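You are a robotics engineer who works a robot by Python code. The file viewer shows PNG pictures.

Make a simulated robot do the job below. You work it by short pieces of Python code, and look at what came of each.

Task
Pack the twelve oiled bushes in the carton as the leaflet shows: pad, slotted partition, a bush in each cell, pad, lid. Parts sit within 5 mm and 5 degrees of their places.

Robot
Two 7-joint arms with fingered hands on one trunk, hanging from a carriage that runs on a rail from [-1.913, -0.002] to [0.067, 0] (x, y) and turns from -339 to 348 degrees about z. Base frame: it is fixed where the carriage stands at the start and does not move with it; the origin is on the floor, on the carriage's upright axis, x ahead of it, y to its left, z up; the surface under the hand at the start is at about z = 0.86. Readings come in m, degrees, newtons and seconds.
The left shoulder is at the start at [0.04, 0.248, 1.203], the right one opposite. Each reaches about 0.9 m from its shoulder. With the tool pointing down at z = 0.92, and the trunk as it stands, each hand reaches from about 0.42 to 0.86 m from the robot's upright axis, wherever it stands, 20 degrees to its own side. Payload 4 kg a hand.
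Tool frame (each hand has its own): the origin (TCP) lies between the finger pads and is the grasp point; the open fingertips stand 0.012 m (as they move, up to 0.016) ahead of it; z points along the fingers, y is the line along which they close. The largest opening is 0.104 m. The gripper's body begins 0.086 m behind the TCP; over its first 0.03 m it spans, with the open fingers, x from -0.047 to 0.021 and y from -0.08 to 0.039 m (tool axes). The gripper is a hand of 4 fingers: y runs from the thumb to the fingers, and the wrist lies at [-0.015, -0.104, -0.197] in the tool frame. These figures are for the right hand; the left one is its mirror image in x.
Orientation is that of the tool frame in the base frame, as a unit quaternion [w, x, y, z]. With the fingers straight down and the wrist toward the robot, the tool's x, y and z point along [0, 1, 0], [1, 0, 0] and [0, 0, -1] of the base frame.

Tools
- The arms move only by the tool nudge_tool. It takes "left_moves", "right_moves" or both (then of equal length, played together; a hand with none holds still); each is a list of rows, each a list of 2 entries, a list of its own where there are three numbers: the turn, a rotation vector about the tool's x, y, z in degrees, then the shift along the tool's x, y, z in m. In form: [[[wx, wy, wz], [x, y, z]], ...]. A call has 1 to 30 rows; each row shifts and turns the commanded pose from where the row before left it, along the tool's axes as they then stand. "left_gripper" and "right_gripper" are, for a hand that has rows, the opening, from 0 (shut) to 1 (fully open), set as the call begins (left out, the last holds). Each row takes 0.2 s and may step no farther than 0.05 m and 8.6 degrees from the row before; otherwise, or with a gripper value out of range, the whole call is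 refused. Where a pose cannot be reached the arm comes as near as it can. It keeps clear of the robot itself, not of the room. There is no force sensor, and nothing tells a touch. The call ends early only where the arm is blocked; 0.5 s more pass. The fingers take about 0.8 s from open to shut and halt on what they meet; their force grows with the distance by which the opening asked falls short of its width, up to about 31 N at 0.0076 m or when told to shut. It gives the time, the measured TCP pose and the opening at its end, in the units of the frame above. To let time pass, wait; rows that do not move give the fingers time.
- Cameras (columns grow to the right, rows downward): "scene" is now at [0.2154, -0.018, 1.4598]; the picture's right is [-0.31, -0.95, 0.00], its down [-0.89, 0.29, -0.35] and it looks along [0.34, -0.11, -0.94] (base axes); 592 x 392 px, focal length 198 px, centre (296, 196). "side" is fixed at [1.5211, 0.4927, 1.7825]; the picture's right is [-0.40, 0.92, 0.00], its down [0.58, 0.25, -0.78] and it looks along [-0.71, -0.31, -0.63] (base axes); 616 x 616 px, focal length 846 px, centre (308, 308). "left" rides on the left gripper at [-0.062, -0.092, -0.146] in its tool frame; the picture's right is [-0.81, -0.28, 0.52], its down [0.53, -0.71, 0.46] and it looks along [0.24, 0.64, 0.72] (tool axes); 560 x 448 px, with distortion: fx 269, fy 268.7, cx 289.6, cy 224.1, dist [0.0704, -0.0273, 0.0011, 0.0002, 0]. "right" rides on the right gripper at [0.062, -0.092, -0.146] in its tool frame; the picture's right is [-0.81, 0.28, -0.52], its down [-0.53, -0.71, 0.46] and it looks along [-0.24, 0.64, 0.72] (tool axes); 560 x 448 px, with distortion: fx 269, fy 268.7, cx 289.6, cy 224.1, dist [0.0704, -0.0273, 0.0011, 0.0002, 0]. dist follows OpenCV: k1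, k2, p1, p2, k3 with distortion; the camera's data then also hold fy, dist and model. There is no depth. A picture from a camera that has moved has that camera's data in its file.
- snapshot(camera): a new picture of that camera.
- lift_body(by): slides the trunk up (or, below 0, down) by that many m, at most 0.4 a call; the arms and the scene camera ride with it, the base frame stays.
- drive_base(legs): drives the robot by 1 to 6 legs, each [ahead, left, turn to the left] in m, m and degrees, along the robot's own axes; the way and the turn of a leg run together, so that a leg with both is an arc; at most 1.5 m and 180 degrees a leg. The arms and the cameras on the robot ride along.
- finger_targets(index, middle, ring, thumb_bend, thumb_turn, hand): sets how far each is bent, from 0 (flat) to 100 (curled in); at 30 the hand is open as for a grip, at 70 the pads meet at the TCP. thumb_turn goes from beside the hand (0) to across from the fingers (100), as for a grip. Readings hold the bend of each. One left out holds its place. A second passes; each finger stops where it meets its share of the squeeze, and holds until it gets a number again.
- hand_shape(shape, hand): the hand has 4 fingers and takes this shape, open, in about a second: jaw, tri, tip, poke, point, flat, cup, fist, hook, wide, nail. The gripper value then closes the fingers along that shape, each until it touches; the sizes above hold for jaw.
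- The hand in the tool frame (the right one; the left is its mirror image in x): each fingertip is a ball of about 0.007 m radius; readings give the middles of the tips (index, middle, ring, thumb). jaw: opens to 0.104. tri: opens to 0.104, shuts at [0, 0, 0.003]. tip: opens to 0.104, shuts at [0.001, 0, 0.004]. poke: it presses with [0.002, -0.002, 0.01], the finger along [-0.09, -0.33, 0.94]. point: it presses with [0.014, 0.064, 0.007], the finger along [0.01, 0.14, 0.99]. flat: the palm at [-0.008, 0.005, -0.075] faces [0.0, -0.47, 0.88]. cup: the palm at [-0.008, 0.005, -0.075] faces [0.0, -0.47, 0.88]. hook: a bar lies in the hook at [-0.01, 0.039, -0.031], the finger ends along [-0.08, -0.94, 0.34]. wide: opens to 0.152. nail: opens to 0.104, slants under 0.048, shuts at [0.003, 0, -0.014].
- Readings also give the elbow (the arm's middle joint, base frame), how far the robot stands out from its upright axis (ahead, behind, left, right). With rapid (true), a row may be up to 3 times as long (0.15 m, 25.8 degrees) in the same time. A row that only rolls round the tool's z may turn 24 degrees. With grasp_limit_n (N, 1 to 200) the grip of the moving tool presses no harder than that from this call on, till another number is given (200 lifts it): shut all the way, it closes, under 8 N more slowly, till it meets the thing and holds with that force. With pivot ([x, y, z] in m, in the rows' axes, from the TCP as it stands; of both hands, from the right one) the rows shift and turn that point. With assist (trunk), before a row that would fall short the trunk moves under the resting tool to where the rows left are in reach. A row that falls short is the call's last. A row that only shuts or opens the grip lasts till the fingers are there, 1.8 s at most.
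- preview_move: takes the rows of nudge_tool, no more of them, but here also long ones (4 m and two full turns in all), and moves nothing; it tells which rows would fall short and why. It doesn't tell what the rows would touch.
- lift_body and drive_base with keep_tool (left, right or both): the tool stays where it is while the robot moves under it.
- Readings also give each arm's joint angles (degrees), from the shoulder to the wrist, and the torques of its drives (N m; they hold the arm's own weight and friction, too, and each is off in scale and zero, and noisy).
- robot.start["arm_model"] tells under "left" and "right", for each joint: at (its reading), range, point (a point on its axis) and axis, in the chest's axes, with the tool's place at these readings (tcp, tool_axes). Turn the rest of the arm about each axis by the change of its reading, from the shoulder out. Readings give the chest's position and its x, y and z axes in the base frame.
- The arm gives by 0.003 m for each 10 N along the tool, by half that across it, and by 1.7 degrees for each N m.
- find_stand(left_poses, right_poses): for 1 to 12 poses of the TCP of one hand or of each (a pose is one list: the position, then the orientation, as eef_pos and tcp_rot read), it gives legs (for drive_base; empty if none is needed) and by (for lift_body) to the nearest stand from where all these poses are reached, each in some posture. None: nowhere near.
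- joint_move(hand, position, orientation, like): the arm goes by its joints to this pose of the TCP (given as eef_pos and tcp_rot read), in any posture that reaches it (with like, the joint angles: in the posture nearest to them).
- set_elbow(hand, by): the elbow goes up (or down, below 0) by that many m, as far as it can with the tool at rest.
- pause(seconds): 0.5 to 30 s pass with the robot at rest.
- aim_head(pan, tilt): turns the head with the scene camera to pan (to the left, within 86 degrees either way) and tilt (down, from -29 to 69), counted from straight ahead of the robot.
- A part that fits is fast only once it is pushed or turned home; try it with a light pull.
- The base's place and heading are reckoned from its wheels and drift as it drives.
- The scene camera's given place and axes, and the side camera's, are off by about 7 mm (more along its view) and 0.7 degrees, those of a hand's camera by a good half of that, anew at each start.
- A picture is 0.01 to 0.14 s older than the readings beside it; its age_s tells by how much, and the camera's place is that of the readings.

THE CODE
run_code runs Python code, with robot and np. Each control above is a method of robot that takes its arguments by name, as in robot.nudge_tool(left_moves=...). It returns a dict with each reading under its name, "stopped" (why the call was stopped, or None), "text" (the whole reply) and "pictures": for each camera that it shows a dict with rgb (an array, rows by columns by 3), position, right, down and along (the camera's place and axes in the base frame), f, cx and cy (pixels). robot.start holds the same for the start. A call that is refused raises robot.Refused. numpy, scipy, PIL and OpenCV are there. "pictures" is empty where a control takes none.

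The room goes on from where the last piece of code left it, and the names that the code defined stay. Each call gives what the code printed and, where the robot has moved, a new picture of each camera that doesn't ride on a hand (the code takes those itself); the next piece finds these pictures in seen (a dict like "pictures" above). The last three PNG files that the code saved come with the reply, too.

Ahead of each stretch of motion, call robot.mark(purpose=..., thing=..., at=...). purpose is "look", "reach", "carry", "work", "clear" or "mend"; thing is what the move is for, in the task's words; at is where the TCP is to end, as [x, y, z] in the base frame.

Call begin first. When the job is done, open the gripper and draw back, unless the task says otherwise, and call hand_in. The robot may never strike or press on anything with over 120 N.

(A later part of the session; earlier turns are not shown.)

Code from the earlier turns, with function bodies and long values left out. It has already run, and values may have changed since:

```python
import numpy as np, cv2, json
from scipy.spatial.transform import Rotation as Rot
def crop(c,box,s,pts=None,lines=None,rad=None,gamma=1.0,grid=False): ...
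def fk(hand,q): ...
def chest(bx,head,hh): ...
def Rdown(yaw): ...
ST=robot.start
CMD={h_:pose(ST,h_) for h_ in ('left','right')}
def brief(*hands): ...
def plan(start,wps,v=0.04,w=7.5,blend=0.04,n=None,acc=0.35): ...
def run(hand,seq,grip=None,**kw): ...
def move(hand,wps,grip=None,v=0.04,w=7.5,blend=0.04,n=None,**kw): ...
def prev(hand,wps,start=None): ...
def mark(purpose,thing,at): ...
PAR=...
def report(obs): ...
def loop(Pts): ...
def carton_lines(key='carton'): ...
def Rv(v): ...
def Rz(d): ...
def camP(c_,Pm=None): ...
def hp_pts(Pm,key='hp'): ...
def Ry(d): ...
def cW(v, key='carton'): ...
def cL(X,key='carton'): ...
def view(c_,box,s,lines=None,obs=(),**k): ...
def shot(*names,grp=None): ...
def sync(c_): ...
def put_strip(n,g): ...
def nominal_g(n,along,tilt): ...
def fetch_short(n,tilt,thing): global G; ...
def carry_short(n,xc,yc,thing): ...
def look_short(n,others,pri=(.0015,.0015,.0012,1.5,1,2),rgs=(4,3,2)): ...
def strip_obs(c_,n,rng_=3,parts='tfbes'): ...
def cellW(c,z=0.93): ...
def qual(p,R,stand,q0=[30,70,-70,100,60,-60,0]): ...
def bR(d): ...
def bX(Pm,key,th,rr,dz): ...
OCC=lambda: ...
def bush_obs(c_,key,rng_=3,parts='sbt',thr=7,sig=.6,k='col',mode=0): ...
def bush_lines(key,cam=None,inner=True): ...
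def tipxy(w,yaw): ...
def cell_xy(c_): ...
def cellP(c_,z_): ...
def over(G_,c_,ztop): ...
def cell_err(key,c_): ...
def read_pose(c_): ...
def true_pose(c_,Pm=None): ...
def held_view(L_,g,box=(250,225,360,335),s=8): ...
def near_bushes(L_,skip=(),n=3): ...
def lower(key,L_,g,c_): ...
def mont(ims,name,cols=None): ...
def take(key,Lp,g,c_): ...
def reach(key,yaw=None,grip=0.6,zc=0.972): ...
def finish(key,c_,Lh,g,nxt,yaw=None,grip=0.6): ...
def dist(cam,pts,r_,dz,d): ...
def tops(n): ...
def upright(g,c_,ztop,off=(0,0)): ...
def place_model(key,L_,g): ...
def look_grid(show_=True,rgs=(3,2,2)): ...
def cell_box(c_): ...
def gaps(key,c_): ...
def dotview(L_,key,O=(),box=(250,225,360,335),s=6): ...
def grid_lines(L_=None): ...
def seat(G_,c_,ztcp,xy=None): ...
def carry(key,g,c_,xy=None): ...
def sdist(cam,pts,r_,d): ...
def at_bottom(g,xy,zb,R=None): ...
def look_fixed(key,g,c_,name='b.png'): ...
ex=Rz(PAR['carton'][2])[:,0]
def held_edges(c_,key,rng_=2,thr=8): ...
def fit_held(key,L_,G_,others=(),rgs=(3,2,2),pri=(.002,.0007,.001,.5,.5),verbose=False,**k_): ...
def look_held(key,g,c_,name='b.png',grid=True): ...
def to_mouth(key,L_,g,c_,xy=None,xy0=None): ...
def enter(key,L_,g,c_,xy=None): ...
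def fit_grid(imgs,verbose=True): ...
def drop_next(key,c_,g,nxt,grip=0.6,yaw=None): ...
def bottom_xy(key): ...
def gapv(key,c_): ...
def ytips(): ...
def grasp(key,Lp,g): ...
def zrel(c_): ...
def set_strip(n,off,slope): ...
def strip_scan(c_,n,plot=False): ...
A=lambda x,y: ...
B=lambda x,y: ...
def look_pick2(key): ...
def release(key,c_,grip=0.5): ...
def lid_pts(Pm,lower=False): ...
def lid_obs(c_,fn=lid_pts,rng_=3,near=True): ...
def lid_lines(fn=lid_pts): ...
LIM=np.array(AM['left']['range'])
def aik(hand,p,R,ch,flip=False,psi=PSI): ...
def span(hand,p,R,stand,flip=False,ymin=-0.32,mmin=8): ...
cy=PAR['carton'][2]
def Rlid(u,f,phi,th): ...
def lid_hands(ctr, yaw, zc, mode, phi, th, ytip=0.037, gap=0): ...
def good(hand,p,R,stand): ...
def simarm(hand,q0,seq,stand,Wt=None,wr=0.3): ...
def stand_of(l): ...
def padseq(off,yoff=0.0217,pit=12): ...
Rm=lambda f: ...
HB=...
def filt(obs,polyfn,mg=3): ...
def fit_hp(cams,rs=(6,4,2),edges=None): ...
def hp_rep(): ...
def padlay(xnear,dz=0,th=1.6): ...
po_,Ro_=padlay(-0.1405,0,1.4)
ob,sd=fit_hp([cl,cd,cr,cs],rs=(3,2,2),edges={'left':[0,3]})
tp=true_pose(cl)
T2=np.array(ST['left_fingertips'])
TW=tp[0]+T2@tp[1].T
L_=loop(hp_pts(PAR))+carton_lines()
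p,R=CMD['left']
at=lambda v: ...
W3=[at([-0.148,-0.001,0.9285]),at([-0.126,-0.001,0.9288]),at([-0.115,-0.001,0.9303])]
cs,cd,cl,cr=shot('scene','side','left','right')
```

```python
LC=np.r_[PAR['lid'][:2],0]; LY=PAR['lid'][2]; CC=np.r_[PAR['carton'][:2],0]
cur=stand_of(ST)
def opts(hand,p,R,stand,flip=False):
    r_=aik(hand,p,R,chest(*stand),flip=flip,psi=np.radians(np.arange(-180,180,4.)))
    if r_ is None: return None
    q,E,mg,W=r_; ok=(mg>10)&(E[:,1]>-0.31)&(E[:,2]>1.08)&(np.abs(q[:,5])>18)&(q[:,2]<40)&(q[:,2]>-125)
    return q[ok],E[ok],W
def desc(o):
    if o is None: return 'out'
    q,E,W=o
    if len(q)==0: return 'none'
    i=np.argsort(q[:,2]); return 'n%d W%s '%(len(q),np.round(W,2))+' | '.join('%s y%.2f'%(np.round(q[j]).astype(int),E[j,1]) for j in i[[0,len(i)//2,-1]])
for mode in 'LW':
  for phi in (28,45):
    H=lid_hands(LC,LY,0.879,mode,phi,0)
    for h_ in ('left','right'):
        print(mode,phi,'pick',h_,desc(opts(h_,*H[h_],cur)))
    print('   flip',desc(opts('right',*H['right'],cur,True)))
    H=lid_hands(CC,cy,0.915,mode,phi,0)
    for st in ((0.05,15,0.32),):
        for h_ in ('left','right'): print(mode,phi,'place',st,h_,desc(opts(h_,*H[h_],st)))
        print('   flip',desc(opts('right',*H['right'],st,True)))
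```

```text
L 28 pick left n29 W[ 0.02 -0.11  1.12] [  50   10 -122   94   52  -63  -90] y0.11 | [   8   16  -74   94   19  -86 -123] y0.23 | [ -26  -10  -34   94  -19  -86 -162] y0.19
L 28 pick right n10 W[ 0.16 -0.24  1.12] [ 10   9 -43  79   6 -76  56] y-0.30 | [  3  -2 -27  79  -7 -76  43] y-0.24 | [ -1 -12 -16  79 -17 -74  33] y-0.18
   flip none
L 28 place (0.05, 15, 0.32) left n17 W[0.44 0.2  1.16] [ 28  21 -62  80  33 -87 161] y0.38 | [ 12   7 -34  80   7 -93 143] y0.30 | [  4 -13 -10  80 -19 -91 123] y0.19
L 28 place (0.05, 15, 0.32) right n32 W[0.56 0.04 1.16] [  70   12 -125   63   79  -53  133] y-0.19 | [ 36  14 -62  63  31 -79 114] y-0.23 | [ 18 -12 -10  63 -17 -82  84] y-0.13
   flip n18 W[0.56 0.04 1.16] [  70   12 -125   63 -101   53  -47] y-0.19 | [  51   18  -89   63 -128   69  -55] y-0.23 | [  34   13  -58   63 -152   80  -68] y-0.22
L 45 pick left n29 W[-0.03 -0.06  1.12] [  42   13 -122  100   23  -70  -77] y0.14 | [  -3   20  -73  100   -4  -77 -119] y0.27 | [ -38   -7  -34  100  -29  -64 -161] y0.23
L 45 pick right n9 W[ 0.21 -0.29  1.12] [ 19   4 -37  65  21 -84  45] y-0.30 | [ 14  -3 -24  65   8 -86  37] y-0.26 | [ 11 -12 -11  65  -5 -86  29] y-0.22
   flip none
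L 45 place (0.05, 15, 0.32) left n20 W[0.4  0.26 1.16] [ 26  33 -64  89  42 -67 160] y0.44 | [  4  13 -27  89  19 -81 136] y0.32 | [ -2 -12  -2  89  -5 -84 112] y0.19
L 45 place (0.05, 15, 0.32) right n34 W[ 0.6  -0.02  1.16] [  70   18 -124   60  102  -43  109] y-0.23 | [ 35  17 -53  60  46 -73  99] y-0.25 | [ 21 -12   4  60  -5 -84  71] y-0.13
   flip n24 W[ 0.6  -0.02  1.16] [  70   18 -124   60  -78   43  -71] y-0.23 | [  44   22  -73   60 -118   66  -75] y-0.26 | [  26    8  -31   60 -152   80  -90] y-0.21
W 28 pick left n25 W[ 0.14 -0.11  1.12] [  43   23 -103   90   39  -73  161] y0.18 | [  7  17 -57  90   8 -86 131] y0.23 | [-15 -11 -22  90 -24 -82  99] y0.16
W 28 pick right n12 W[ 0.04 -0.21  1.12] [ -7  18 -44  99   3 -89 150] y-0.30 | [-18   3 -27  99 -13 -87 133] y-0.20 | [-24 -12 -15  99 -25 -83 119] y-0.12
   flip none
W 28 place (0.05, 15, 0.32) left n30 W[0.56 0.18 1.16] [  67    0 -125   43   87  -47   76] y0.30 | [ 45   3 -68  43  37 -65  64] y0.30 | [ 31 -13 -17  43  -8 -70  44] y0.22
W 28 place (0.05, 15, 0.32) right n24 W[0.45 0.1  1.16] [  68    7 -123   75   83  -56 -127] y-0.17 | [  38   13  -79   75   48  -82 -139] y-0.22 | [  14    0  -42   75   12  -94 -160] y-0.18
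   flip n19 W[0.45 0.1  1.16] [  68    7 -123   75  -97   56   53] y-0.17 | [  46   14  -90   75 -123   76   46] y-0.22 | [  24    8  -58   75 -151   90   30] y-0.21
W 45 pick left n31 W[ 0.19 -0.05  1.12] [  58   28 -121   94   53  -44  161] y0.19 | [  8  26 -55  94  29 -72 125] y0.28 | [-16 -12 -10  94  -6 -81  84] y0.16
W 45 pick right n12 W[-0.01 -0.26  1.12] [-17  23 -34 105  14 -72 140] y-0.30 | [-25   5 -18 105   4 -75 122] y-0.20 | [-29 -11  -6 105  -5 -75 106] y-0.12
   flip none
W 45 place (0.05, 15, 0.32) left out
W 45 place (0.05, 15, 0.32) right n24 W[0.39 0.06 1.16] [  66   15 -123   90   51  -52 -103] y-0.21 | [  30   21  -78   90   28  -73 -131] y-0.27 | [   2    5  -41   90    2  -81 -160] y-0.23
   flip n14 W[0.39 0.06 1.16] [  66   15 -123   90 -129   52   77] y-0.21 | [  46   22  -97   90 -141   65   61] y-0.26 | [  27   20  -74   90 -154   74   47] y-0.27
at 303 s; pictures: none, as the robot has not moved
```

```python
import time as _t
PS2=np.radians(np.arange(-180,180,6.))
def opts(hand,p,R,stand,flip=False,mm=8):
    r_=aik(hand,p,R,chest(*stand),flip=flip,psi=PS2)
    if r_ is None: return None
    q,E,mg,W=r_; ok=(mg>mm)&(E[:,1]>-0.315)&(E[:,2]>1.08)&(np.abs(q[:,5])>18)&(q[:,2]<30)&(q[:,2]>-125)&(q[:,3]>25)
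    return q[ok],E[ok],W
def cnt(hand,A,B,s1,s2,flip):
    a=opts(hand,*A,s1,flip); 
    if a is None or len(a[0])==0: return 0,0
    b=opts(hand,*B,s2,flip)
    if b is None or len(b[0])==0: return 0,0
    ok=(np.abs(a[0][:,None,6]-b[0][None,:,6])<150)&(np.abs(a[0][:,None,4]-b[0][None,:,4])<150)
    return int(ok.any(1).sum()),int(ok.any(0).sum())
t0=_t.time(); out=[]
for mode in 'LW':
  for phi in (28,45):
    HA={th:lid_hands(LC,LY,0.879,mode,phi,th) for th in (-20,0,20)}; HB_={th:lid_hands(CC,cy,0.915,mode,phi,th) for th in (-20,0,20)}
    for bx in (-0.05,0.0,0.06):
      for hd_ in (-15,0,10,20,30,45):
        for hh in (0.25,0.32,0.38):
            st=(bx,hd_,hh); best={}
            for h_ in ('right','left'):
                c=[(min(cnt(h_,HA[th][h_],HB_[th][h_],st,st,fl))-0.01*abs(th),th,fl) for th in (-20,0,20) for fl in ((False,True) if h_=='right' else (False,))]
                best[h_]=max(c)
                if best[h_][0]<=0: break
            if len(best)==2 and best['left'][0]>0: out.append((min(best['left'][0],best['right'][0]),mode,phi,st,best))
out.sort(key=lambda x:-x[0]); print(_t.time()-t0)
for o_ in out[:25]: print(o_)
```

```text
1.7125778198242188
(6.8, 'L', 45, (0.06, -15, 0.25), {'right': (6.8, 20, False), 'left': (6.8, 20, False)})
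(6.8, 'L', 45, (0.06, -15, 0.32), {'right': (6.8, 20, False), 'left': (7.8, 20, False)})
(5.8, 'L', 28, (0.0, -15, 0.25), {'right': (5.8, 20, False), 'left': (5.8, 20, False)})
(5.8, 'L', 28, (0.06, -15, 0.32), {'right': (7.8, 20, False), 'left': (5.8, 20, False)})
(5.8, 'L', 45, (0.0, -15, 0.25), {'right': (6.8, 20, False), 'left': (5.8, 20, False)})
(5.8, 'L', 45, (0.06, 0, 0.32), {'right': (6.0, 0, False), 'left': (5.8, 20, False)})
(5.8, 'L', 45, (0.06, 0, 0.38), {'right': (5.8, 20, False), 'left': (6.8, 20, False)})
(5.0, 'L', 28, (0.06, 0, 0.32), {'right': (5.0, 0, False), 'left': (5.8, 20, False)})
(5.0, 'L', 45, (0.06, 0, 0.25), {'right': (5.0, 0, False), 'left': (5.8, 20, False)})
(4.8, 'L', 28, (-0.05, 0, 0.25), {'right': (4.8, 20, False), 'left': (4.8, 20, False)})
(4.8, 'L', 28, (0.0, 0, 0.25), {'right': (5.0, 0, False), 'left': (4.8, 20, False)})
(4.8, 'L', 28, (0.0, 0, 0.32), {'right': (5.8, 20, False), 'left': (4.8, 20, False)})
(4.8, 'L', 45, (-0.05, 0, 0.25), {'right': (4.8, 20, False), 'left': (4.8, 20, False)})
(4.8, 'L', 45, (0.0, 0, 0.25), {'right': (4.8, 20, False), 'left': (4.8, 20, False)})
(4.8, 'L', 45, (0.0, 0, 0.32), {'right': (4.8, 20, False), 'left': (5.8, 20, False)})
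(4.0, 'L', 45, (-0.05, 20, 0.25), {'right': (4.0, 0, False), 'left': (4.8, -20, False)})
(4.0, 'L', 45, (0.0, 20, 0.32), {'right': (4.0, 0, False), 'left': (4.8, -20, False)})
(4.0, 'L', 45, (0.06, 10, 0.32), {'right': (4.0, 0, False), 'left': (4.8, 20, False)})
(4.0, 'L', 45, (0.06, 10, 0.38), {'right': (4.0, 0, False), 'left': (4.8, 20, False)})
(3.8, 'L', 28, (0.0, 10, 0.25), {'right': (4.0, 0, False), 'left': (3.8, 20, False)})
(3.8, 'L', 28, (0.0, 10, 0.32), {'right': (4.0, 0, False), 'left': (3.8, 20, False)})
(3.8, 'L', 28, (0.06, -15, 0.25), {'right': (6.8, 20, False), 'left': (3.8, 20, False)})
(3.8, 'L', 28, (0.06, 10, 0.25), {'right': (3.8, -20, False), 'left': (5.8, 20, False)})
(3.8, 'L', 28, (0.06, 10, 0.38), {'right': (5.0, 0, False), 'left': (3.8, 20, False)})
(3.8, 'L', 45, (-0.05, 10, 0.32), {'right': (3.8, 20, False), 'left': (3.8, -20, False)})
at 303 s; pictures: none, as the robot has not moved
```

```python
def thumb_pose(ctr,yaw,zc,phi,dy,gap=0,yt=-0.0399):
    u=Rz(yaw)[:,0]; R=Rz(yaw+dy)@Ry(-phi)@Rdown(0); tip=np.r_[ctr[:2],zc]-u*(PAR['ldim'][0]/2+0.007+gap)
    return tip-R@[0.0016,yt,0.0035],R
out=[]
for phi in (25,35):
    HA={th:lid_hands(LC,LY,0.879,'L',phi,th) for th in (-15,0,15)}; HB_={th:lid_hands(CC,cy,0.915,'L',phi,th) for th in (-15,0,15)}
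    for bx in (-0.1,-0.05,0.0,0.06):
      for hd_ in (-29,-15,-7,0,10,20):
        for hh in (0.2,0.26,0.32,0.38):
            st=(bx,hd_,hh)
            for two in (0,1):
                s1=cur if two else st
                r=max((min(cnt('right',HA[th]['right'],HB_[th]['right'],s1,st,False))-0.07*abs(th),th) for th in (-15,0,15))
                if r[0]<=0: continue
                l=max((min(cnt('left',thumb_pose(LC,LY,0.879,25,dy),thumb_pose(CC,cy,0.915,25,dy),s1,st,False))-0.03*abs(dy),dy) for dy in (0,25,45))
                out.append((round(min(r[0],l[0])+0.01*max(r[0],l[0]),2),two,phi,st,r,l))
out.sort(key=lambda x:-x[0])
for two in (0,1):
    for o_ in [o for o in out if o[1]==two][:12]: print(o_)
for st in (cur,(0.06,-15,0.32),(0.06,0,0.32)):
    print(st)
    for dy in (0,25):
        print(' L pick',dy,desc(opts('left',*thumb_pose(LC,LY,0.879,25,dy),st))); print(' L place',dy,desc(opts('left',*thumb_pose(CC,cy,0.915,25,dy),st)))
    print(' R pick',desc(opts('right',*lid_hands(LC,LY,0.879,'L',25,0)['right'],st))); print(' R place',desc(opts('right',*lid_hands(CC,cy,0.915,'L',25,0)['right'],st)))
```

```text
(7.04, 0, 35, (0.06, -15, 0.32), (6.95, 15), (8.65, 45))
(6.12, 0, 25, (0.06, -7, 0.26), (6.0, 0), (11.65, 45))
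(6.12, 0, 35, (0.06, -7, 0.26), (6.0, 0), (11.65, 45))
(6.07, 0, 35, (0.06, -7, 0.32), (5.95, 15), (11.65, 45))
(6.05, 0, 25, (0.06, -15, 0.26), (5.95, 15), (9.65, 45))
(6.05, 0, 35, (0.06, -15, 0.26), (5.95, 15), (9.65, 45))
(6.04, 0, 25, (0.06, -7, 0.38), (5.95, 15), (9.25, 25))
(6.04, 0, 35, (0.06, -7, 0.38), (5.95, 15), (9.25, 25))
(6.02, 0, 35, (0.06, -15, 0.2), (5.95, 15), (7.25, 25))
(5.14, 0, 25, (0.0, 0, 0.26), (5.0, 0), (13.65, 45))
(5.14, 0, 35, (0.0, 0, 0.26), (5.0, 0), (13.65, 45))
(5.13, 0, 35, (0.06, 0, 0.26), (5.0, 0), (12.65, 45))
(8.13, 1, 25, (-0.1, 20, 0.2), (8.0, 0), (12.65, 45))
(8.13, 1, 25, (-0.05, 10, 0.2), (8.0, 0), (12.65, 45))
(8.13, 1, 25, (-0.05, 10, 0.26), (8.0, 0), (12.65, 45))
(8.13, 1, 25, (-0.05, 20, 0.2), (8.0, 0), (12.65, 45))
(8.13, 1, 25, (-0.05, 20, 0.26), (8.0, 0), (12.65, 45))
(8.13, 1, 25, (0.0, 0, 0.2), (8.0, 0), (12.65, 45))
(8.13, 1, 25, (0.0, 0, 0.26), (8.0, 0), (12.65, 45))
(8.13, 1, 25, (0.0, 10, 0.2), (8.0, 0), (12.65, 45))
(8.13, 1, 25, (0.0, 10, 0.26), (8.0, 0), (12.65, 45))
(8.13, 1, 25, (0.0, 20, 0.2), (8.0, 0), (12.65, 45))
(8.13, 1, 25, (0.0, 20, 0.26), (8.0, 0), (12.65, 45))
(8.13, 1, 25, (0.06, -7, 0.2), (8.0, 0), (12.65, 45))
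(-0.1484, -28.9, 0.32000000000000006)
 L pick 0 n19 W[-0.09  0.03  1.03] [  25   18 -123   89  -47  -85  120] y0.21 | [-16  22 -69  89 -83 -53 104] y0.32 | [ -44   -4  -26   89 -144  -19  128] y0.26
 L place 0 n14 W[0.37 0.36 1.07] [  33   66  -98   66 -122  -40 -164] y0.41 | [ -14   38    2   66  127  -38 -105] y0.39 | [ -8  18  29  66  90 -56 -97] y0.31
 L pick 25 n20 W[-0.12 -0.02  1.03] [  22    9 -121   81  -32 -104  131] y0.16 | [-18  12 -68  81 -80 -73 110] y0.27 | [ -44  -13  -27   81 -128  -41  120] y0.22
 L place 25 n10 W[0.32 0.32 1.07] [ 30  68 -96  78 -75 -39 163] y0.42 | [-11  59 -36  78 -97 -21 161] y0.44 | [-14  11  29  78  83 -31 -80] y0.29
 R pick n8 W[ 0.15 -0.24  1.12] [ 10  10 -45  80   4 -74  59] y-0.30 | [  0  -3 -26  80 -11 -73  43] y-0.22 | [ -4 -14 -14  80 -21 -70  32] y-0.17
 R place out
(0.06, -15, 0.32)
 L pick 0 n16 W[-0.09  0.03  1.03] [   1    4 -124   71  -63  -85  113] y0.23 | [ -27   10  -82   71 -103  -59  110] y0.29 | [ -49   -1  -46   71 -150  -40  128] y0.26
 L place 0 n12 W[0.37 0.36 1.07] [  44   66 -121   92 -103  -41  162] y0.48 | [ -32   23    7   92  104  -40 -100] y0.39 | [-26   1  26  92  81 -61 -99] y0.28
 L pick 25 n18 W[-0.12 -0.02  1.03] [  -4   -6 -124   58  -52 -102  126] y0.18 | [ -31   -1  -78   58 -100  -78  120] y0.23 | [ -51  -14  -39   58 -148  -60  133] y0.19
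 L place 25 n15 W[0.32 0.32 1.07] [  40   64 -120   99  -69  -55  144] y0.47 | [-26  55 -35  99 -92 -25 136] y0.49 | [-29 -12  30  99  77 -43 -93] y0.21
 R pick n7 W[ 0.15 -0.24  1.12] [-40  19 -19 114  -9 -64  59] y-0.30 | [-44   4  -9 114 -12 -61  43] y-0.22 | [-46 -11  -1 114 -15 -57  27] y-0.14
 R place out
(0.06, 0, 0.32)
 L pick 0 n14 W[-0.09  0.03  1.03] [   2   10 -125   77  -70  -73  107] y0.28 | [ -24   17  -86   77 -104  -48  106] y0.31 | [ -46    9  -53   77 -148  -31  125] y0.27
 L place 0 n16 W[0.37 0.36 1.07] [   2   50  -49   86  151  -21 -121] y0.48 | [-16  20  -3  86  90 -48 -93] y0.36 | [ -10   -9   27   86   61  -74 -101] y0.21
 L pick 25 n17 W[-0.12 -0.02  1.03] [  -4    1 -124   65  -62  -94  119] y0.23 | [ -30    7  -82   65 -103  -69  115] y0.26 | [ -53   -6  -41   65 -153  -50  133] y0.20
 L place 25 n14 W[0.32 0.32 1.07] [  47   53 -118   93  -70  -41  141] y0.49 | [-24  13  -1  93  80 -26 -79] y0.32 | [-19 -14  23  93  64 -50 -92] y0.18
 R pick n5 W[ 0.15 -0.24  1.12] [-54  11  -8 117 -12 -57  63] y-0.30 | [-55   0  -2 117 -12 -54  51] y-0.25 | [-55 -11   4 117 -12 -52  39] y-0.19
 R place n16 W[0.55 0.05 1.16] [  63   -9 -121   42   77  -59  120] y-0.17 | [ 46  -6 -78  42  36 -72 110] y-0.18 | [ 33 -14 -41  42   0 -76  96] y-0.15
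at 303 s; pictures: none, as the robot has not moved
```

```python
out=[]
PH=(25,35,45); TH=(-15,0,10,20)
HA={(phi,th):lid_hands(LC,LY,0.879,'L',phi,th) for th in TH for phi in PH}; HB_={(phi,th):lid_hands(CC,cy,0.915,'L',phi,th) for th in TH for phi in PH}
for hh in (0.24,0.28,0.32):
  s1=(cur[0],cur[1],hh)
  for bx in (0.0,0.06):
    for hd_ in (-22,-15,-7,0,8,15):
        st=(bx,hd_,hh); b={}
        for h_ in ('right','left'):
            b[h_]=max((min(c_)-0.05*abs(k[1])+0.01*max(c_),k,c_) for k in HA for c_ in [cnt(h_,HA[k][h_],HB_[k][h_],s1,st,False)])
        out.append((round(min(b['left'][0],b['right'][0]),2),st,b['right'][1:],b['left'][1:]))
out.sort(key=lambda x:-x[0])
for o_ in out[:20]: print(o_)
for st in ((0.06,-7,0.28),(0.06,0,0.32),(0.06,0,0.28)):
    print(st)
    for k in ((25,0),(35,10),(45,0),(45,20),(35,20)):
        print(k,' L place',desc(opts('left',*HB_[k]['left'],st))); print(k,' R place',desc(opts('right',*HB_[k]['right'],st)))
```

```text
(7.19, (0.06, -7, 0.32), ((35, 10), (8, 17)), ((25, 20), (19, 8)))
(7.13, (0.06, -15, 0.32), ((25, 20), (8, 13)), ((45, 20), (20, 8)))
(6.65, (0.06, -15, 0.24), ((35, 10), (7, 15)), ((25, 20), (8, 8)))
(6.62, (0.06, -15, 0.28), ((45, 10), (7, 12)), ((25, 20), (13, 8)))
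(6.2, (0.06, -7, 0.28), ((25, 10), (8, 18)), ((45, 20), (20, 7)))
(6.2, (0.0, -7, 0.32), ((25, 20), (8, 14)), ((35, 20), (20, 7)))
(6.2, (0.06, 0, 0.32), ((35, 0), (8, 18)), ((35, 20), (20, 7)))
(6.13, (0.0, -7, 0.28), ((35, 10), (7, 11)), ((25, 20), (13, 7)))
(6.12, (0.06, -7, 0.24), ((35, 0), (7, 16)), ((35, 20), (12, 7)))
(6.11, (0.06, -22, 0.24), ((25, 20), (7, 11)), ((35, 20), (12, 8)))
(6.1, (0.06, -22, 0.28), ((35, 20), (7, 10)), ((45, 20), (20, 8)))
(6.08, (0.0, -15, 0.24), ((25, 20), (7, 11)), ((25, 20), (8, 7)))
(6.08, (0.0, -7, 0.24), ((35, 10), (7, 16)), ((25, 20), (8, 7)))
(6.08, (0.06, 0, 0.24), ((35, 0), (7, 19)), ((25, 20), (8, 7)))
(5.2, (0.06, 0, 0.28), ((25, 10), (8, 19)), ((45, 20), (20, 6)))
(5.2, (0.0, 0, 0.32), ((35, 10), (8, 18)), ((45, 20), (20, 6)))
(5.19, (0.06, 8, 0.32), ((35, 0), (8, 21)), ((25, 20), (19, 6)))
(5.13, (0.06, 8, 0.28), ((25, 10), (8, 21)), ((25, 20), (13, 6)))
(5.08, (0.06, 8, 0.24), ((35, 0), (7, 21)), ((25, 20), (8, 6)))
(4.2, (0.0, 0, 0.28), ((25, 10), (8, 18)), ((45, 20), (20, 5)))
(0.06, -7, 0.28)
(25, 0)  L place n11 W[0.45 0.19 1.16] [  68   50 -119  105   64  -64 -160] y0.45 | [  -9   14  -12  105    5 -104  147] y0.32 | [ -10  -11    6  105  -19 -101  123] y0.19
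(25, 0)  R place n10 W[0.55 0.05 1.16] [  63  -14 -112   40   70  -65  115] y-0.18 | [ 52 -12 -87  40  44 -74 109] y-0.18 | [ 43 -14 -66  40  23 -78 102] y-0.17
(35, 10)  L place n14 W[0.39 0.2  1.15] [  66   54 -122  114   40  -60 -144] y0.46 | [-18  20 -14 114   4 -88 153] y0.35 | [-21 -11   5 114 -16 -85 124] y0.19
(35, 10)  R place n18 W[ 0.54 -0.01  1.15] [  70   -4 -121   57   80  -47  120] y-0.24 | [ 44  -1 -74  57  39 -68 105] y-0.25 | [ 25 -14 -34  57   2 -75  84] y-0.17
(45, 0)  L place n14 W[0.4  0.26 1.16] [  61   64 -115  113   47  -44 -159] y0.50 | [-21  18  -3 113  21 -84 142] y0.35 | [-17 -13  16 113   0 -90 113] y0.19
(45, 0)  R place n15 W[ 0.6  -0.02  1.16] [  68  -13 -125   33  112  -55   91] y-0.19 | [ 56  -9 -87  33  71 -67  91] y-0.20 | [ 44 -14 -49  33  33 -76  84] y-0.18
(45, 20)  L place n15 W[0.33 0.21 1.14] [  61   57 -124  118   14  -61 -130] y0.48 | [-27  26 -16 118  -2 -69 160] y0.39 | [-31 -11   5 118 -11 -65 123] y0.20
(45, 20)  R place n20 W[ 0.53 -0.06  1.14] [  71    3 -124   63   86  -29  114] y-0.28 | [ 40   7 -70  63  46 -56  96] y-0.29 | [ 19 -12 -24  63  11 -69  70] y-0.19
(35, 20)  L place n15 W[0.36 0.18 1.14] [  61   51 -121  115   28  -70 -135] y0.45 | [-20  24 -21 115  -6 -82 163] y0.37 | [-26 -12   1 115 -24 -73 130] y0.19
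(35, 20)  R place n20 W[ 0.51 -0.03  1.14] [  71    1 -123   67   63  -37  136] y-0.27 | [ 38   6 -71  67  30 -60 108] y-0.28 | [ 15 -14 -27  67  -3 -67  77] y-0.17
(0.06, 0, 0.32)
(25, 0)  L place n11 W[0.45 0.19 1.16] [  9  29 -41  93  24 -93 163] y0.39 | [ -2   9 -17  93   1 -97 143] y0.29 | [ -5 -13   3  93 -23 -93 122] y0.18
(25, 0)  R place n16 W[0.55 0.05 1.16] [  63   -9 -121   42   77  -59  120] y-0.17 | [ 46  -6 -78  42  36 -72 110] y-0.18 | [ 33 -14 -41  42   0 -76  96] y-0.15
(35, 10)  L place n15 W[0.39 0.2  1.15] [  65   42 -124  102   43  -56 -147] y0.45 | [ -9  20 -24 102   5 -82 154] y0.35 | [-16 -12   2 102 -19 -78 122] y0.18
(35, 10)  R place n20 W[ 0.54 -0.01  1.15] [  68    1 -124   57   78  -42  125] y-0.23 | [ 39   5 -70  57  35 -64 107] y-0.25 | [ 20 -13 -23  57  -4 -71  81] y-0.16
(45, 0)  L place n14 W[0.4  0.26 1.16] [  63   51 -119  102   51  -40 -162] y0.48 | [-13  15 -10 102  18 -80 137] y0.33 | [-12 -14  12 102  -3 -84 111] y0.18
(45, 0)  R place n19 W[ 0.6  -0.02  1.16] [  65   -5 -123   36  109  -51   94] y-0.19 | [ 48  -3 -73  36  58 -66  92] y-0.20 | [ 35 -14 -23  36  11 -75  78] y-0.16
(45, 20)  L place n15 W[0.33 0.21 1.14] [  55   47 -119  107   15  -57 -137] y0.47 | [-19  22 -22 107  -3 -64 156] y0.36 | [-25 -12   2 107 -13 -60 120] y0.18
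(45, 20)  R place n21 W[ 0.53 -0.06  1.14] [  66   10 -122   63   78  -26  119] y-0.28 | [ 34  12 -64  63  43 -52  97] y-0.29 | [ 15 -13 -13  63   6 -65  65] y-0.17
(35, 20)  L place n16 W[0.36 0.18 1.14] [  61   39 -124  103   29  -65 -137] y0.43 | [-13  19 -27 103  -9 -77 159] y0.34 | [-21 -14  -1 103 -27 -67 128] y0.17
(35, 20)  R place n20 W[ 0.51 -0.03  1.14] [  65    8 -121   66   55  -36  141] y-0.27 | [ 32  10 -65  66  26 -57 109] y-0.28 | [ 12 -12 -20  66  -5 -62  77] y-0.17
(0.06, 0, 0.28)
(25, 0)  L place n11 W[0.45 0.19 1.16] [  72   40 -122  100   68  -63 -163] y0.44 | [  -3   10  -17  100    2 -104  143] y0.30 | [  -6  -13    2  100  -24 -100  121] y0.17
(25, 0)  R place n17 W[0.55 0.05 1.16] [  70   -5 -121   53   77  -62  125] y-0.19 | [ 48  -1 -79  53  38 -79 113] y-0.21 | [ 29 -13 -38  53  -3 -85  94] y-0.16
(35, 10)  L place n14 W[0.39 0.2  1.15] [  65   47 -118  109   43  -62 -151] y0.47 | [-12  17 -19 109   2 -89 149] y0.33 | [-16 -13   1 109 -19 -85 121] y0.18
(35, 10)  R place n20 W[ 0.54 -0.01  1.15] [  74    4 -124   66   78  -44  129] y-0.25 | [ 41   8 -70  66  36 -70 109] y-0.27 | [ 19 -12 -25  66  -3 -78  82] y-0.17
(45, 0)  L place n14 W[0.4  0.26 1.16] [  69   54 -122  109   53  -43 -162] y0.50 | [-14  16  -9 109  18 -87 139] y0.33 | [-13 -14  11 109  -4 -90 111] y0.17
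(45, 0)  R place n20 W[ 0.6  -0.02  1.16] [  72    0 -123   49  107  -51  101] y-0.22 | [ 47   2 -68  49  53 -74  96] y-0.23 | [ 31 -14 -20  49   7 -85  78] y-0.16
(45, 20)  L place n15 W[0.33 0.21 1.14] [  61   51 -121  114   18  -60 -137] y0.48 | [-20  24 -21 114  -2 -70 155] y0.37 | [-26 -12   1 114 -13 -66 119] y0.18
(45, 20)  R place n15 W[ 0.53 -0.06  1.14] [  72   13 -123   72   75  -29  125] y-0.30 | [ 26   9 -48  72  32 -64  91] y-0.28 | [ 13 -12 -14  72   6 -72  67] y-0.17
(35, 20)  L place n15 W[0.36 0.18 1.14] [  61   45 -118  111   30  -70 -141] y0.46 | [-14  21 -26 111  -7 -83 158] y0.35 | [-22 -14  -3 111 -27 -73 126] y0.17
(35, 20)  R place n21 W[ 0.51 -0.03  1.14] [  71   11 -122   75   56  -39  144] y-0.28 | [ 33  13 -65  75  27 -63 111] y-0.29 | [  9 -15 -17  75  -8 -69  74] y-0.16
at 303 s; pictures: none, as the robot has not moved
```

```python
def grips(ctr,yaw,zc,kl,kr,gap=0):
    return {'left':lid_hands(ctr,yaw,zc,'L',*kl,gap=gap)['left'],'right':lid_hands(ctr,yaw,zc,'L',*kr,gap=gap)['right']}
def ride(pR,s1,s2):
    c1,R1=chest(*s1); c2,R2=chest(*s2); Q=R2@R1.T; return c2+Q@(pR[0]-c1),Q@pR[1]
def lidpath(c0,y0,c1,y1,n=10): return [(c0+(c1-c0)*t,y0+(y1-y0)*t) for t in np.linspace(0,1,n+1)[1:]]
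def simall(kl,kr,s2,qR,verbose=False):
    G0=grips(LC,LY,0.879,kl,kr); Gu=grips(LC,LY,0.98,kl,kr); o={}
    for h_ in ('left','right'):
        if h_=='left':
            p,R=CMD['left']; a=simarm('left',ST['left_joint angles'],plan(CMD['left'],[(p+[-0.02,0.02,0.05],R),Gu['left'],G0['left']]),cur)
        else: a=simarm('right',qR,[G0['right']],cur)
        b=simarm(h_,a[-1][0],plan(G0[h_],[Gu[h_]]),cur)
        c_,Rc=ride((np.r_[LC[:2],0.98],Rz(LY)),cur,s2); y_=LY+s2[1]-cur[1]
        seq=[grips(c,y,c[2],kl,kr)[h_] for c,y in lidpath(c_,y_,np.r_[CC[:2],0.97],cy)]+[grips(CC,cy,z,kl,kr)[h_] for z in (0.94,0.915)]
        c=simarm(h_,b[-1][0],seq,s2); al=a+b+c; Q=np.array([x[0] for x in al])
        o[h_]=(a[-1][0],c[-1][0],np.minimum(Q-LIM[:,0],LIM[:,1]-Q).min(),min(x[1][3,1] for x in al),min(x[1][6,1] for x in al),max(x[2] for x in al),np.abs(Q[:,5]).min())
        print('  ',h_,'pick',np.round(o[h_][0]).astype(int),'place',np.round(o[h_][1]).astype(int),'margin %.0f elbow y %.3f wrist y %.3f err %.4f q6min %.0f'%o[h_][2:])
    return o
for kl,kr,s2 in [((45,20),(30,10),(0.06,-7,0.32)),((45,15),(30,10),(0.06,-7,0.32)),((45,20),(30,0),(0.06,0,0.32)),((45,20),(28,15),(0.06,-12,0.32)),((55,20),(30,10),(0.06,-7,0.32))]:
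    q,E,W=opts('right',*grips(LC,LY,0.879,kl,kr)['right'],cur); j=np.argmin(np.abs(E[:,1]+0.25)); print(kl,kr,s2,np.round(E[j],2)); simall(kl,kr,s2,q[j])
kl,kr=(45,20),(30,10)
hv=grips(LC,LY,0.96,kl,kr,gap=0.012)['right']; q,E,W=opts('right',*hv,cur); j=np.argmin(np.abs(E[:,1]+0.25)); qh=q[j]; print(np.round(qh),hv[0])
qa=np.array(ST['right_joint angles']); cp,cR=chest(*cur)
for t in np.linspace(0,1,13):
    tt,Rt,P_,A_=fk('right',qa+(qh-qa)*t); print(round(t,2),'tcp',np.round(cp+cR@tt,2),'E',np.round(cp+cR@P_[3],2),'W',np.round(cp+cR@P_[6],2),'z',np.round((cR@Rt)[:,2],2))
```

```text
(45, 20) (30, 10) (0.06, -7, 0.32) [-0.2  -0.25  1.2 ]
   left pick [  26    5 -109   86   16  -94  -92] place [  53   53 -120  110   12  -58 -130] margin 6 elbow y 0.131 wrist y -0.113 err 0.0001 q6min 27
   right pick [  0   1 -23  82   5 -70  37] place [ 23 -22 -23  47 -16 -66  82] margin 1 elbow y -0.247 wrist y -0.279 err 0.0030 q6min 66
(45, 15) (30, 10) (0.06, -7, 0.32) [-0.2  -0.25  1.2 ]
   left pick [  28    8 -109   90   16  -89  -90] place [  55   56 -119  110   18  -53 -135] margin 11 elbow y 0.144 wrist y -0.102 err 0.0001 q6min 27
   right pick [  0   1 -23  82   5 -70  37] place [ 23 -22 -23  47 -16 -66  82] margin 1 elbow y -0.247 wrist y -0.279 err 0.0030 q6min 66
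(45, 20) (30, 0) (0.06, 0, 0.32) [-0.18 -0.25  1.2 ]
   left pick [  26    5 -109   86   16  -94  -92] place [  55   47 -119  107   15  -57 -136] margin 6 elbow y 0.131 wrist y -0.113 err 0.0001 q6min 27
   right pick [  5   0 -30  78  -2 -77  45] place [ 29 -20 -20  42 -14 -76  85] margin 3 elbow y -0.255 wrist y -0.255 err 0.0001 q6min 76
(45, 20) (28, 15) (0.06, -12, 0.32) [-0.22 -0.25  1.2 ]
   left pick [  26    5 -109   86   16  -94  -92] place [  52   57 -121  112    9  -59 -125] margin 6 elbow y 0.131 wrist y -0.113 err 0.0001 q6min 27
   right pick [ -2   3 -22  84   9 -65  36] place [ 22 -22 -30  46 -14 -60  84] margin 1 elbow y -0.250 wrist y -0.286 err 0.0148 q6min 60
(55, 20) (30, 10) (0.06, -7, 0.32) [-0.2  -0.25  1.2 ]
   left pick [  22    6 -110   87    2  -94  -90] place [  53   57 -124  110   -4  -49 -120] margin 6 elbow y 0.150 wrist y -0.089 err 0.0001 q6min 27
   right pick [  0   1 -23  82   5 -70  37] place [ 23 -22 -23  47 -16 -66  82] margin 1 elbow y -0.247 wrist y -0.279 err 0.0030 q6min 66
[  1.   3. -24.  95.   7. -83.  39.] [ 0.1763 -0.2451  0.9816]
0.0 tcp [ 0.42 -0.02  1.52] E [ 0.08 -0.28  1.61] W [ 0.35 -0.04  1.67] z [-0. -0. -1.]
0.08 tcp [0.42 0.05 1.51] E [ 0.09 -0.29  1.57] W [ 0.36 -0.04  1.64] z [-0.09  0.52 -0.85]
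0.17 tcp [0.41 0.1  1.54] E [ 0.09 -0.3   1.52] W [ 0.36 -0.04  1.61] z [-0.15  0.89 -0.43]
0.25 tcp [0.42 0.11 1.59] E [ 0.08 -0.31  1.48] W [ 0.36 -0.06  1.59] z [-0.09  0.99  0.12]
0.33 tcp [0.44 0.06 1.63] E [ 0.07 -0.31  1.43] W [ 0.37 -0.08  1.57] z [0.11 0.78 0.61]
0.42 tcp [ 0.48 -0.02  1.63] E [ 0.05 -0.32  1.39] W [ 0.37 -0.11  1.54] z [0.4  0.36 0.84]
0.5 tcp [ 0.52 -0.12  1.58] E [ 0.03 -0.31  1.35] W [ 0.37 -0.15  1.5 ] z [ 0.67 -0.12  0.74]
0.58 tcp [ 0.53 -0.21  1.49] E [ 0.   -0.31  1.31] W [ 0.37 -0.19  1.45] z [ 0.8  -0.49  0.35]
0.67 tcp [ 0.51 -0.27  1.37] E [-0.03 -0.3   1.28] W [ 0.35 -0.23  1.38] z [ 0.74 -0.64 -0.18]
0.75 tcp [ 0.46 -0.31  1.24] E [-0.07 -0.29  1.25] W [ 0.32 -0.26  1.32] z [ 0.53 -0.55 -0.65]
0.83 tcp [ 0.38 -0.31  1.12] E [-0.11 -0.28  1.22] W [ 0.28 -0.28  1.25] z [ 0.23 -0.27 -0.94]
0.92 tcp [ 0.28 -0.28  1.03] E [-0.16 -0.27  1.21] W [ 0.22 -0.28  1.19] z [-0.06  0.1  -0.99]
1.0 tcp [ 0.18 -0.24  0.98] E [-0.21 -0.26  1.2 ] W [ 0.16 -0.29  1.14] z [-0.26  0.45 -0.85]
at 303 s; pictures: none, as the robot has not moved
```

```python
HR=np.array([[x,y,z] for x in (-0.047,0.024) for y,z in ((0.074,0.0),(0.074,-0.04),(0.04,-0.1),(-0.068,0.0),(-0.08,-0.1))]+[[0.08,-0.11,-0.16]])
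def jpath(hand,qa,qb,stand,n=25):
    cp,cR=chest(*stand); T=[];Y=[];Ey=[];Wy=[];HH=[]
    for t in np.linspace(0,1,n):
        tt,Rt,P_,A_=fk(hand,qa+(qb-qa)*t); p=cp+cR@tt; T.append(p); Hh=p+HR@(cR@Rt).T; HH.append(Hh); Y.append(Hh[:,1].min()); Ey.append((cp+cR@P_[3])[1]); Wy.append((cp+cR@P_[6])[1])
    T=np.array(T); d=T[-1]-T[0]; u=np.clip((T-T[0])@d/(d@d),0,1); dev=np.linalg.norm(T-T[0]-u[:,None]*d,axis=1).max()
    return dev,min(Y),min(Ey),min(Wy),T,np.concatenate(HH)
kl,kr=(45,15),(30,8)
Rr=grips(LC,LY,0.96,kl,kr)['right'][1]; out=[]
for x in (0.2,0.25,0.3,0.35,0.4):
  for y in (-0.22,-0.18,-0.14,-0.1):
    for z in (1.02,1.1,1.2,1.3):
        o=opts('right',np.array([x,y,z]),Rr,cur)
        if o is None: continue
        for q,E in zip(o[0],o[1]):
            if E[1]<-0.28: continue
            dev,hy,ey_,wy,T,HH=jpath('right',qa,q,cur,13)
            out.append((round(dev,3),round(hy,3),round(ey_,3),round(wy,3),(x,y,z),np.round(q).astype(int).tolist(),round(E[1],2)))
good_=[o for o in out if o[1]>-0.34 and o[2]>-0.305]
good_.sort(key=lambda o:o[0]); print(len(out),len(good_))
for z in (1.02,1.1,1.2,1.3):
    for o in [g for g in good_ if g[4][2]==z][:6]: print(o)
```

```text
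156 123
(np.float64(0.179), np.float64(-0.225), np.float64(-0.303), np.float64(-0.142), (0.2, -0.1, 1.02), [7, -3, -44, 94, 1, -90, 60], np.float64(-0.23))
(np.float64(0.18), np.float64(-0.227), np.float64(-0.296), np.float64(-0.142), (0.2, -0.1, 1.02), [4, -6, -41, 94, -3, -90, 55], np.float64(-0.21))
(np.float64(0.18), np.float64(-0.228), np.float64(-0.29), np.float64(-0.141), (0.2, -0.1, 1.02), [1, -9, -37, 94, -8, -90, 51], np.float64(-0.19))
(np.float64(0.184), np.float64(-0.229), np.float64(-0.285), np.float64(-0.141), (0.2, -0.1, 1.02), [-2, -13, -34, 94, -12, -89, 47], np.float64(-0.16))
(np.float64(0.187), np.float64(-0.225), np.float64(-0.3), np.float64(-0.143), (0.25, -0.1, 1.02), [16, -5, -46, 83, 6, -87, 62], np.float64(-0.24))
(np.float64(0.188), np.float64(-0.227), np.float64(-0.294), np.float64(-0.143), (0.25, -0.1, 1.02), [13, -8, -42, 83, 1, -88, 58], np.float64(-0.22))
(np.float64(0.179), np.float64(-0.215), np.float64(-0.303), np.float64(-0.139), (0.25, -0.1, 1.1), [20, -4, -47, 93, 10, -99, 65], np.float64(-0.26))
(np.float64(0.18), np.float64(-0.217), np.float64(-0.298), np.float64(-0.14), (0.3, -0.1, 1.1), [29, -8, -48, 80, 14, -95, 66], np.float64(-0.26))
(np.float64(0.186), np.float64(-0.218), np.float64(-0.296), np.float64(-0.138), (0.25, -0.1, 1.1), [17, -8, -44, 93, 5, -100, 61], np.float64(-0.24))
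(np.float64(0.187), np.float64(-0.22), np.float64(-0.292), np.float64(-0.139), (0.3, -0.1, 1.1), [26, -10, -44, 80, 9, -96, 62], np.float64(-0.24))
(np.float64(0.189), np.float64(-0.217), np.float64(-0.298), np.float64(-0.138), (0.2, -0.1, 1.1), [8, -6, -43, 104, 0, -103, 58], np.float64(-0.22))
(np.float64(0.189), np.float64(-0.256), np.float64(-0.297), np.float64(-0.178), (0.25, -0.14, 1.1), [15, -7, -37, 94, 3, -100, 54], np.float64(-0.24))
(np.float64(0.209), np.float64(-0.213), np.float64(-0.288), np.float64(-0.139), (0.4, -0.1, 1.2), [58, -14, -57, 57, 38, -91, 70], np.float64(-0.28))
(np.float64(0.215), np.float64(-0.21), np.float64(-0.292), np.float64(-0.138), (0.35, -0.1, 1.2), [45, -12, -49, 74, 24, -101, 69], np.float64(-0.27))
(np.float64(0.221), np.float64(-0.214), np.float64(-0.286), np.float64(-0.138), (0.35, -0.1, 1.2), [42, -14, -44, 74, 18, -103, 65], np.float64(-0.26))
(np.float64(0.224), np.float64(-0.251), np.float64(-0.29), np.float64(-0.178), (0.35, -0.14, 1.2), [41, -12, -39, 76, 16, -104, 60], np.float64(-0.27))
(np.float64(0.227), np.float64(-0.258), np.float64(-0.287), np.float64(-0.178), (0.4, -0.14, 1.2), [52, -14, -44, 59, 24, -95, 61], np.float64(-0.27))
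(np.float64(0.232), np.float64(-0.289), np.float64(-0.294), np.float64(-0.218), (0.35, -0.18, 1.2), [39, -11, -34, 77, 13, -105, 54], np.float64(-0.27))
at 303 s; pictures: none, as the robot has not moved
```

```python
kl,kr=(43,16),(30,8)
def grips(ctr,yaw,zc,kl,kr,gap=0):
    return {'left':lid_hands(ctr,yaw,zc,'L',*kl,ytip=0.0433,gap=gap)['left'],'right':lid_hands(ctr,yaw,zc,'L',*kr,ytip=0.0433,gap=gap)['right']}
q,E,W=opts('right',*grips(LC,LY,0.879,kl,kr)['right'],cur); j=np.argmin(np.abs(E[:,1]+0.26)); simall(kl,kr,(0.06,0,0.32),q[j])
hl=grips(LC,LY,0.94,kl,kr,gap=0.012)['left']; p,R=CMD['left']
rv=Rot.from_matrix(hl[1]@R.T).as_rotvec(); Rm=lambda f:Rv(rv*f)@R
W4=[(p-ex*0.02+[0,0,0.03],Rm(0.08)),(np.array([0.25,0.13,0.995]),Rm(0.6)),hl]
seq=plan(CMD['left'],W4,v=[0.02,0.04,0.04],w=7,blend=0.05)
o=simarm('left',ST['left_joint angles'],seq,cur)
for (pp,RR),(q,P_,e) in zip(seq,o): print(np.round(pp,3),np.round(q).astype(int),np.round(P_[3],2),'low %.3f'%(pp+HB@RR.T)[:,2].min())
txt=prev('left',seq); print(txt)
if txt.startswith('every row'):
    mark('reach','lid',hl[0]); run('left',seq); brief('left','right')
    cs,cd,cl,cr=shot('scene','side','left','right')
    L_=lid_lines()+carton_lines()
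    mont([view(cl,(0,0,560,448),1.5,L_),view(cd,(200,60,510,400),2.2),view(cr,(0,230,200,380),4),view(cs,(130,160,360,360),3.4)],'a.png',2)
```

```text
left pick [  29    7 -109   89   20  -90  -91] place [  56   48 -117  107   24  -56 -142] margin 10 elbow y 0.135 wrist y -0.113 err 0.0002 q6min 27
   right pick [  2   4 -28  83   6 -72  43] place [ 20 -16 -23  56 -13 -72  84] margin 7 elbow y -0.267 wrist y -0.271 err 0.0002 q6min 72
[0.446 0.232 0.952] [  41   71 -112   87  -61  -27  -34] [0.22 0.42 1.42] low 0.907
[0.436 0.236 0.966] [  43   75 -113   92  -55  -26  -42] [0.21 0.43 1.43] low 0.921
[0.42  0.232 0.975] [  45   77 -114   97  -46  -27  -52] [0.21 0.44 1.44] low 0.932
[0.403 0.224 0.98 ] [  47   78 -116  102  -37  -28  -61] [0.21 0.44 1.45] low 0.938
[0.376 0.208 0.983] [  48   78 -118  107  -28  -33  -71] [0.21 0.44 1.45] low 0.943
[0.344 0.188 0.986] [  50   77 -120  113  -19  -39  -80] [0.21 0.44 1.45] low 0.948
[0.311 0.168 0.989] [  50   75 -122  118  -13  -47  -86] [0.22 0.43 1.44] low 0.954
[0.279 0.148 0.992] [  50   72 -122  122   -7  -55  -89] [0.23 0.42 1.43] low 0.959
[0.248 0.125 0.993] [  49   67 -122  125   -3  -62  -90] [0.24 0.4  1.41] low 0.962
[0.219 0.1   0.992] [  48   60 -121  126    0  -70  -90] [0.25 0.37 1.39] low 0.963
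[0.192 0.074 0.989] [  46   53 -120  125    3  -76  -89] [0.25 0.34 1.36] low 0.961
[0.164 0.047 0.986] [  44   46 -119  124    7  -82  -88] [0.25 0.31 1.34] low 0.958
[0.137 0.021 0.984] [  42   39 -117  122   10  -86  -87] [0.24 0.28 1.31] low 0.955
[ 0.11  -0.006  0.981] [  40   32 -115  119   14  -91  -87] [0.23 0.24 1.29] low 0.952
[ 0.082 -0.032  0.978] [  38   25 -113  115   17  -94  -87] [0.22 0.21 1.27] low 0.949
[ 0.055 -0.058  0.975] [  36   19 -111  110   19  -97  -87] [0.2  0.18 1.26] low 0.946
[ 0.032 -0.08   0.973] [  34   13 -110  106   21  -98  -87] [0.18 0.15 1.25] low 0.943
[ 0.018 -0.094  0.972] [  33   10 -109  103   23  -99  -87] [0.17 0.14 1.25] low 0.942
[ 0.013 -0.098  0.971] [  33    9 -109  102   23  -99  -88] [0.16 0.14 1.24] low 0.941
every row is in reach
left fingertips at the last pose, as now bent (base frame): [[0.013, -0.08, 0.961], [0.001, -0.092, 0.957], [-0.038, -0.098, 1.009], [0.02, -0.107, 0.981]]
t 307.4 base [-0.1505, -0.0022, -29.0] chest [-0.1482, -0.0002, 1.5237] out [0.592, 0.094, 0.337, 0.318]
left [ 0.0099 -0.094   0.9721] err mm [-3.5  4.3  0.9] deg [-0.32  0.18 -0.5 ] w 0.0154 q [31.8, 9.6, -109.1, 102.8, 21.7, -99.5, -87.6] el [0.1637, 0.1417, 1.2448]
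   tips [[-0.0086, 0.0149, 0.0034], [0.0082, 0.0149, 0.0041], [0.0254, -0.0069, -0.056], [-0.0001, -0.0174, 0.0031]] [63.0, 64.0, 95.0, 64.0, 100.0]
right [ 0.4236 -0.0275  1.5182] err mm [-0.9  1.   1.1] deg [0. 0. 0.] w 0.1036 q [105.3, -15.8, -75.1, 59.5, -109.9, 81.6, -132.4] el [0.0768, -0.2769, 1.6128]
   tips [[0.0057, 0.0581, 0.003], [-0.0104, 0.0595, 0.0032], [-0.0281, 0.0599, 0.0001], [0.0003, -0.0593, 0.0011]] [30.0, 30.0, 30.0, 30.0, 97.0]
at 307 s; pictures: scene, side, a.png
```

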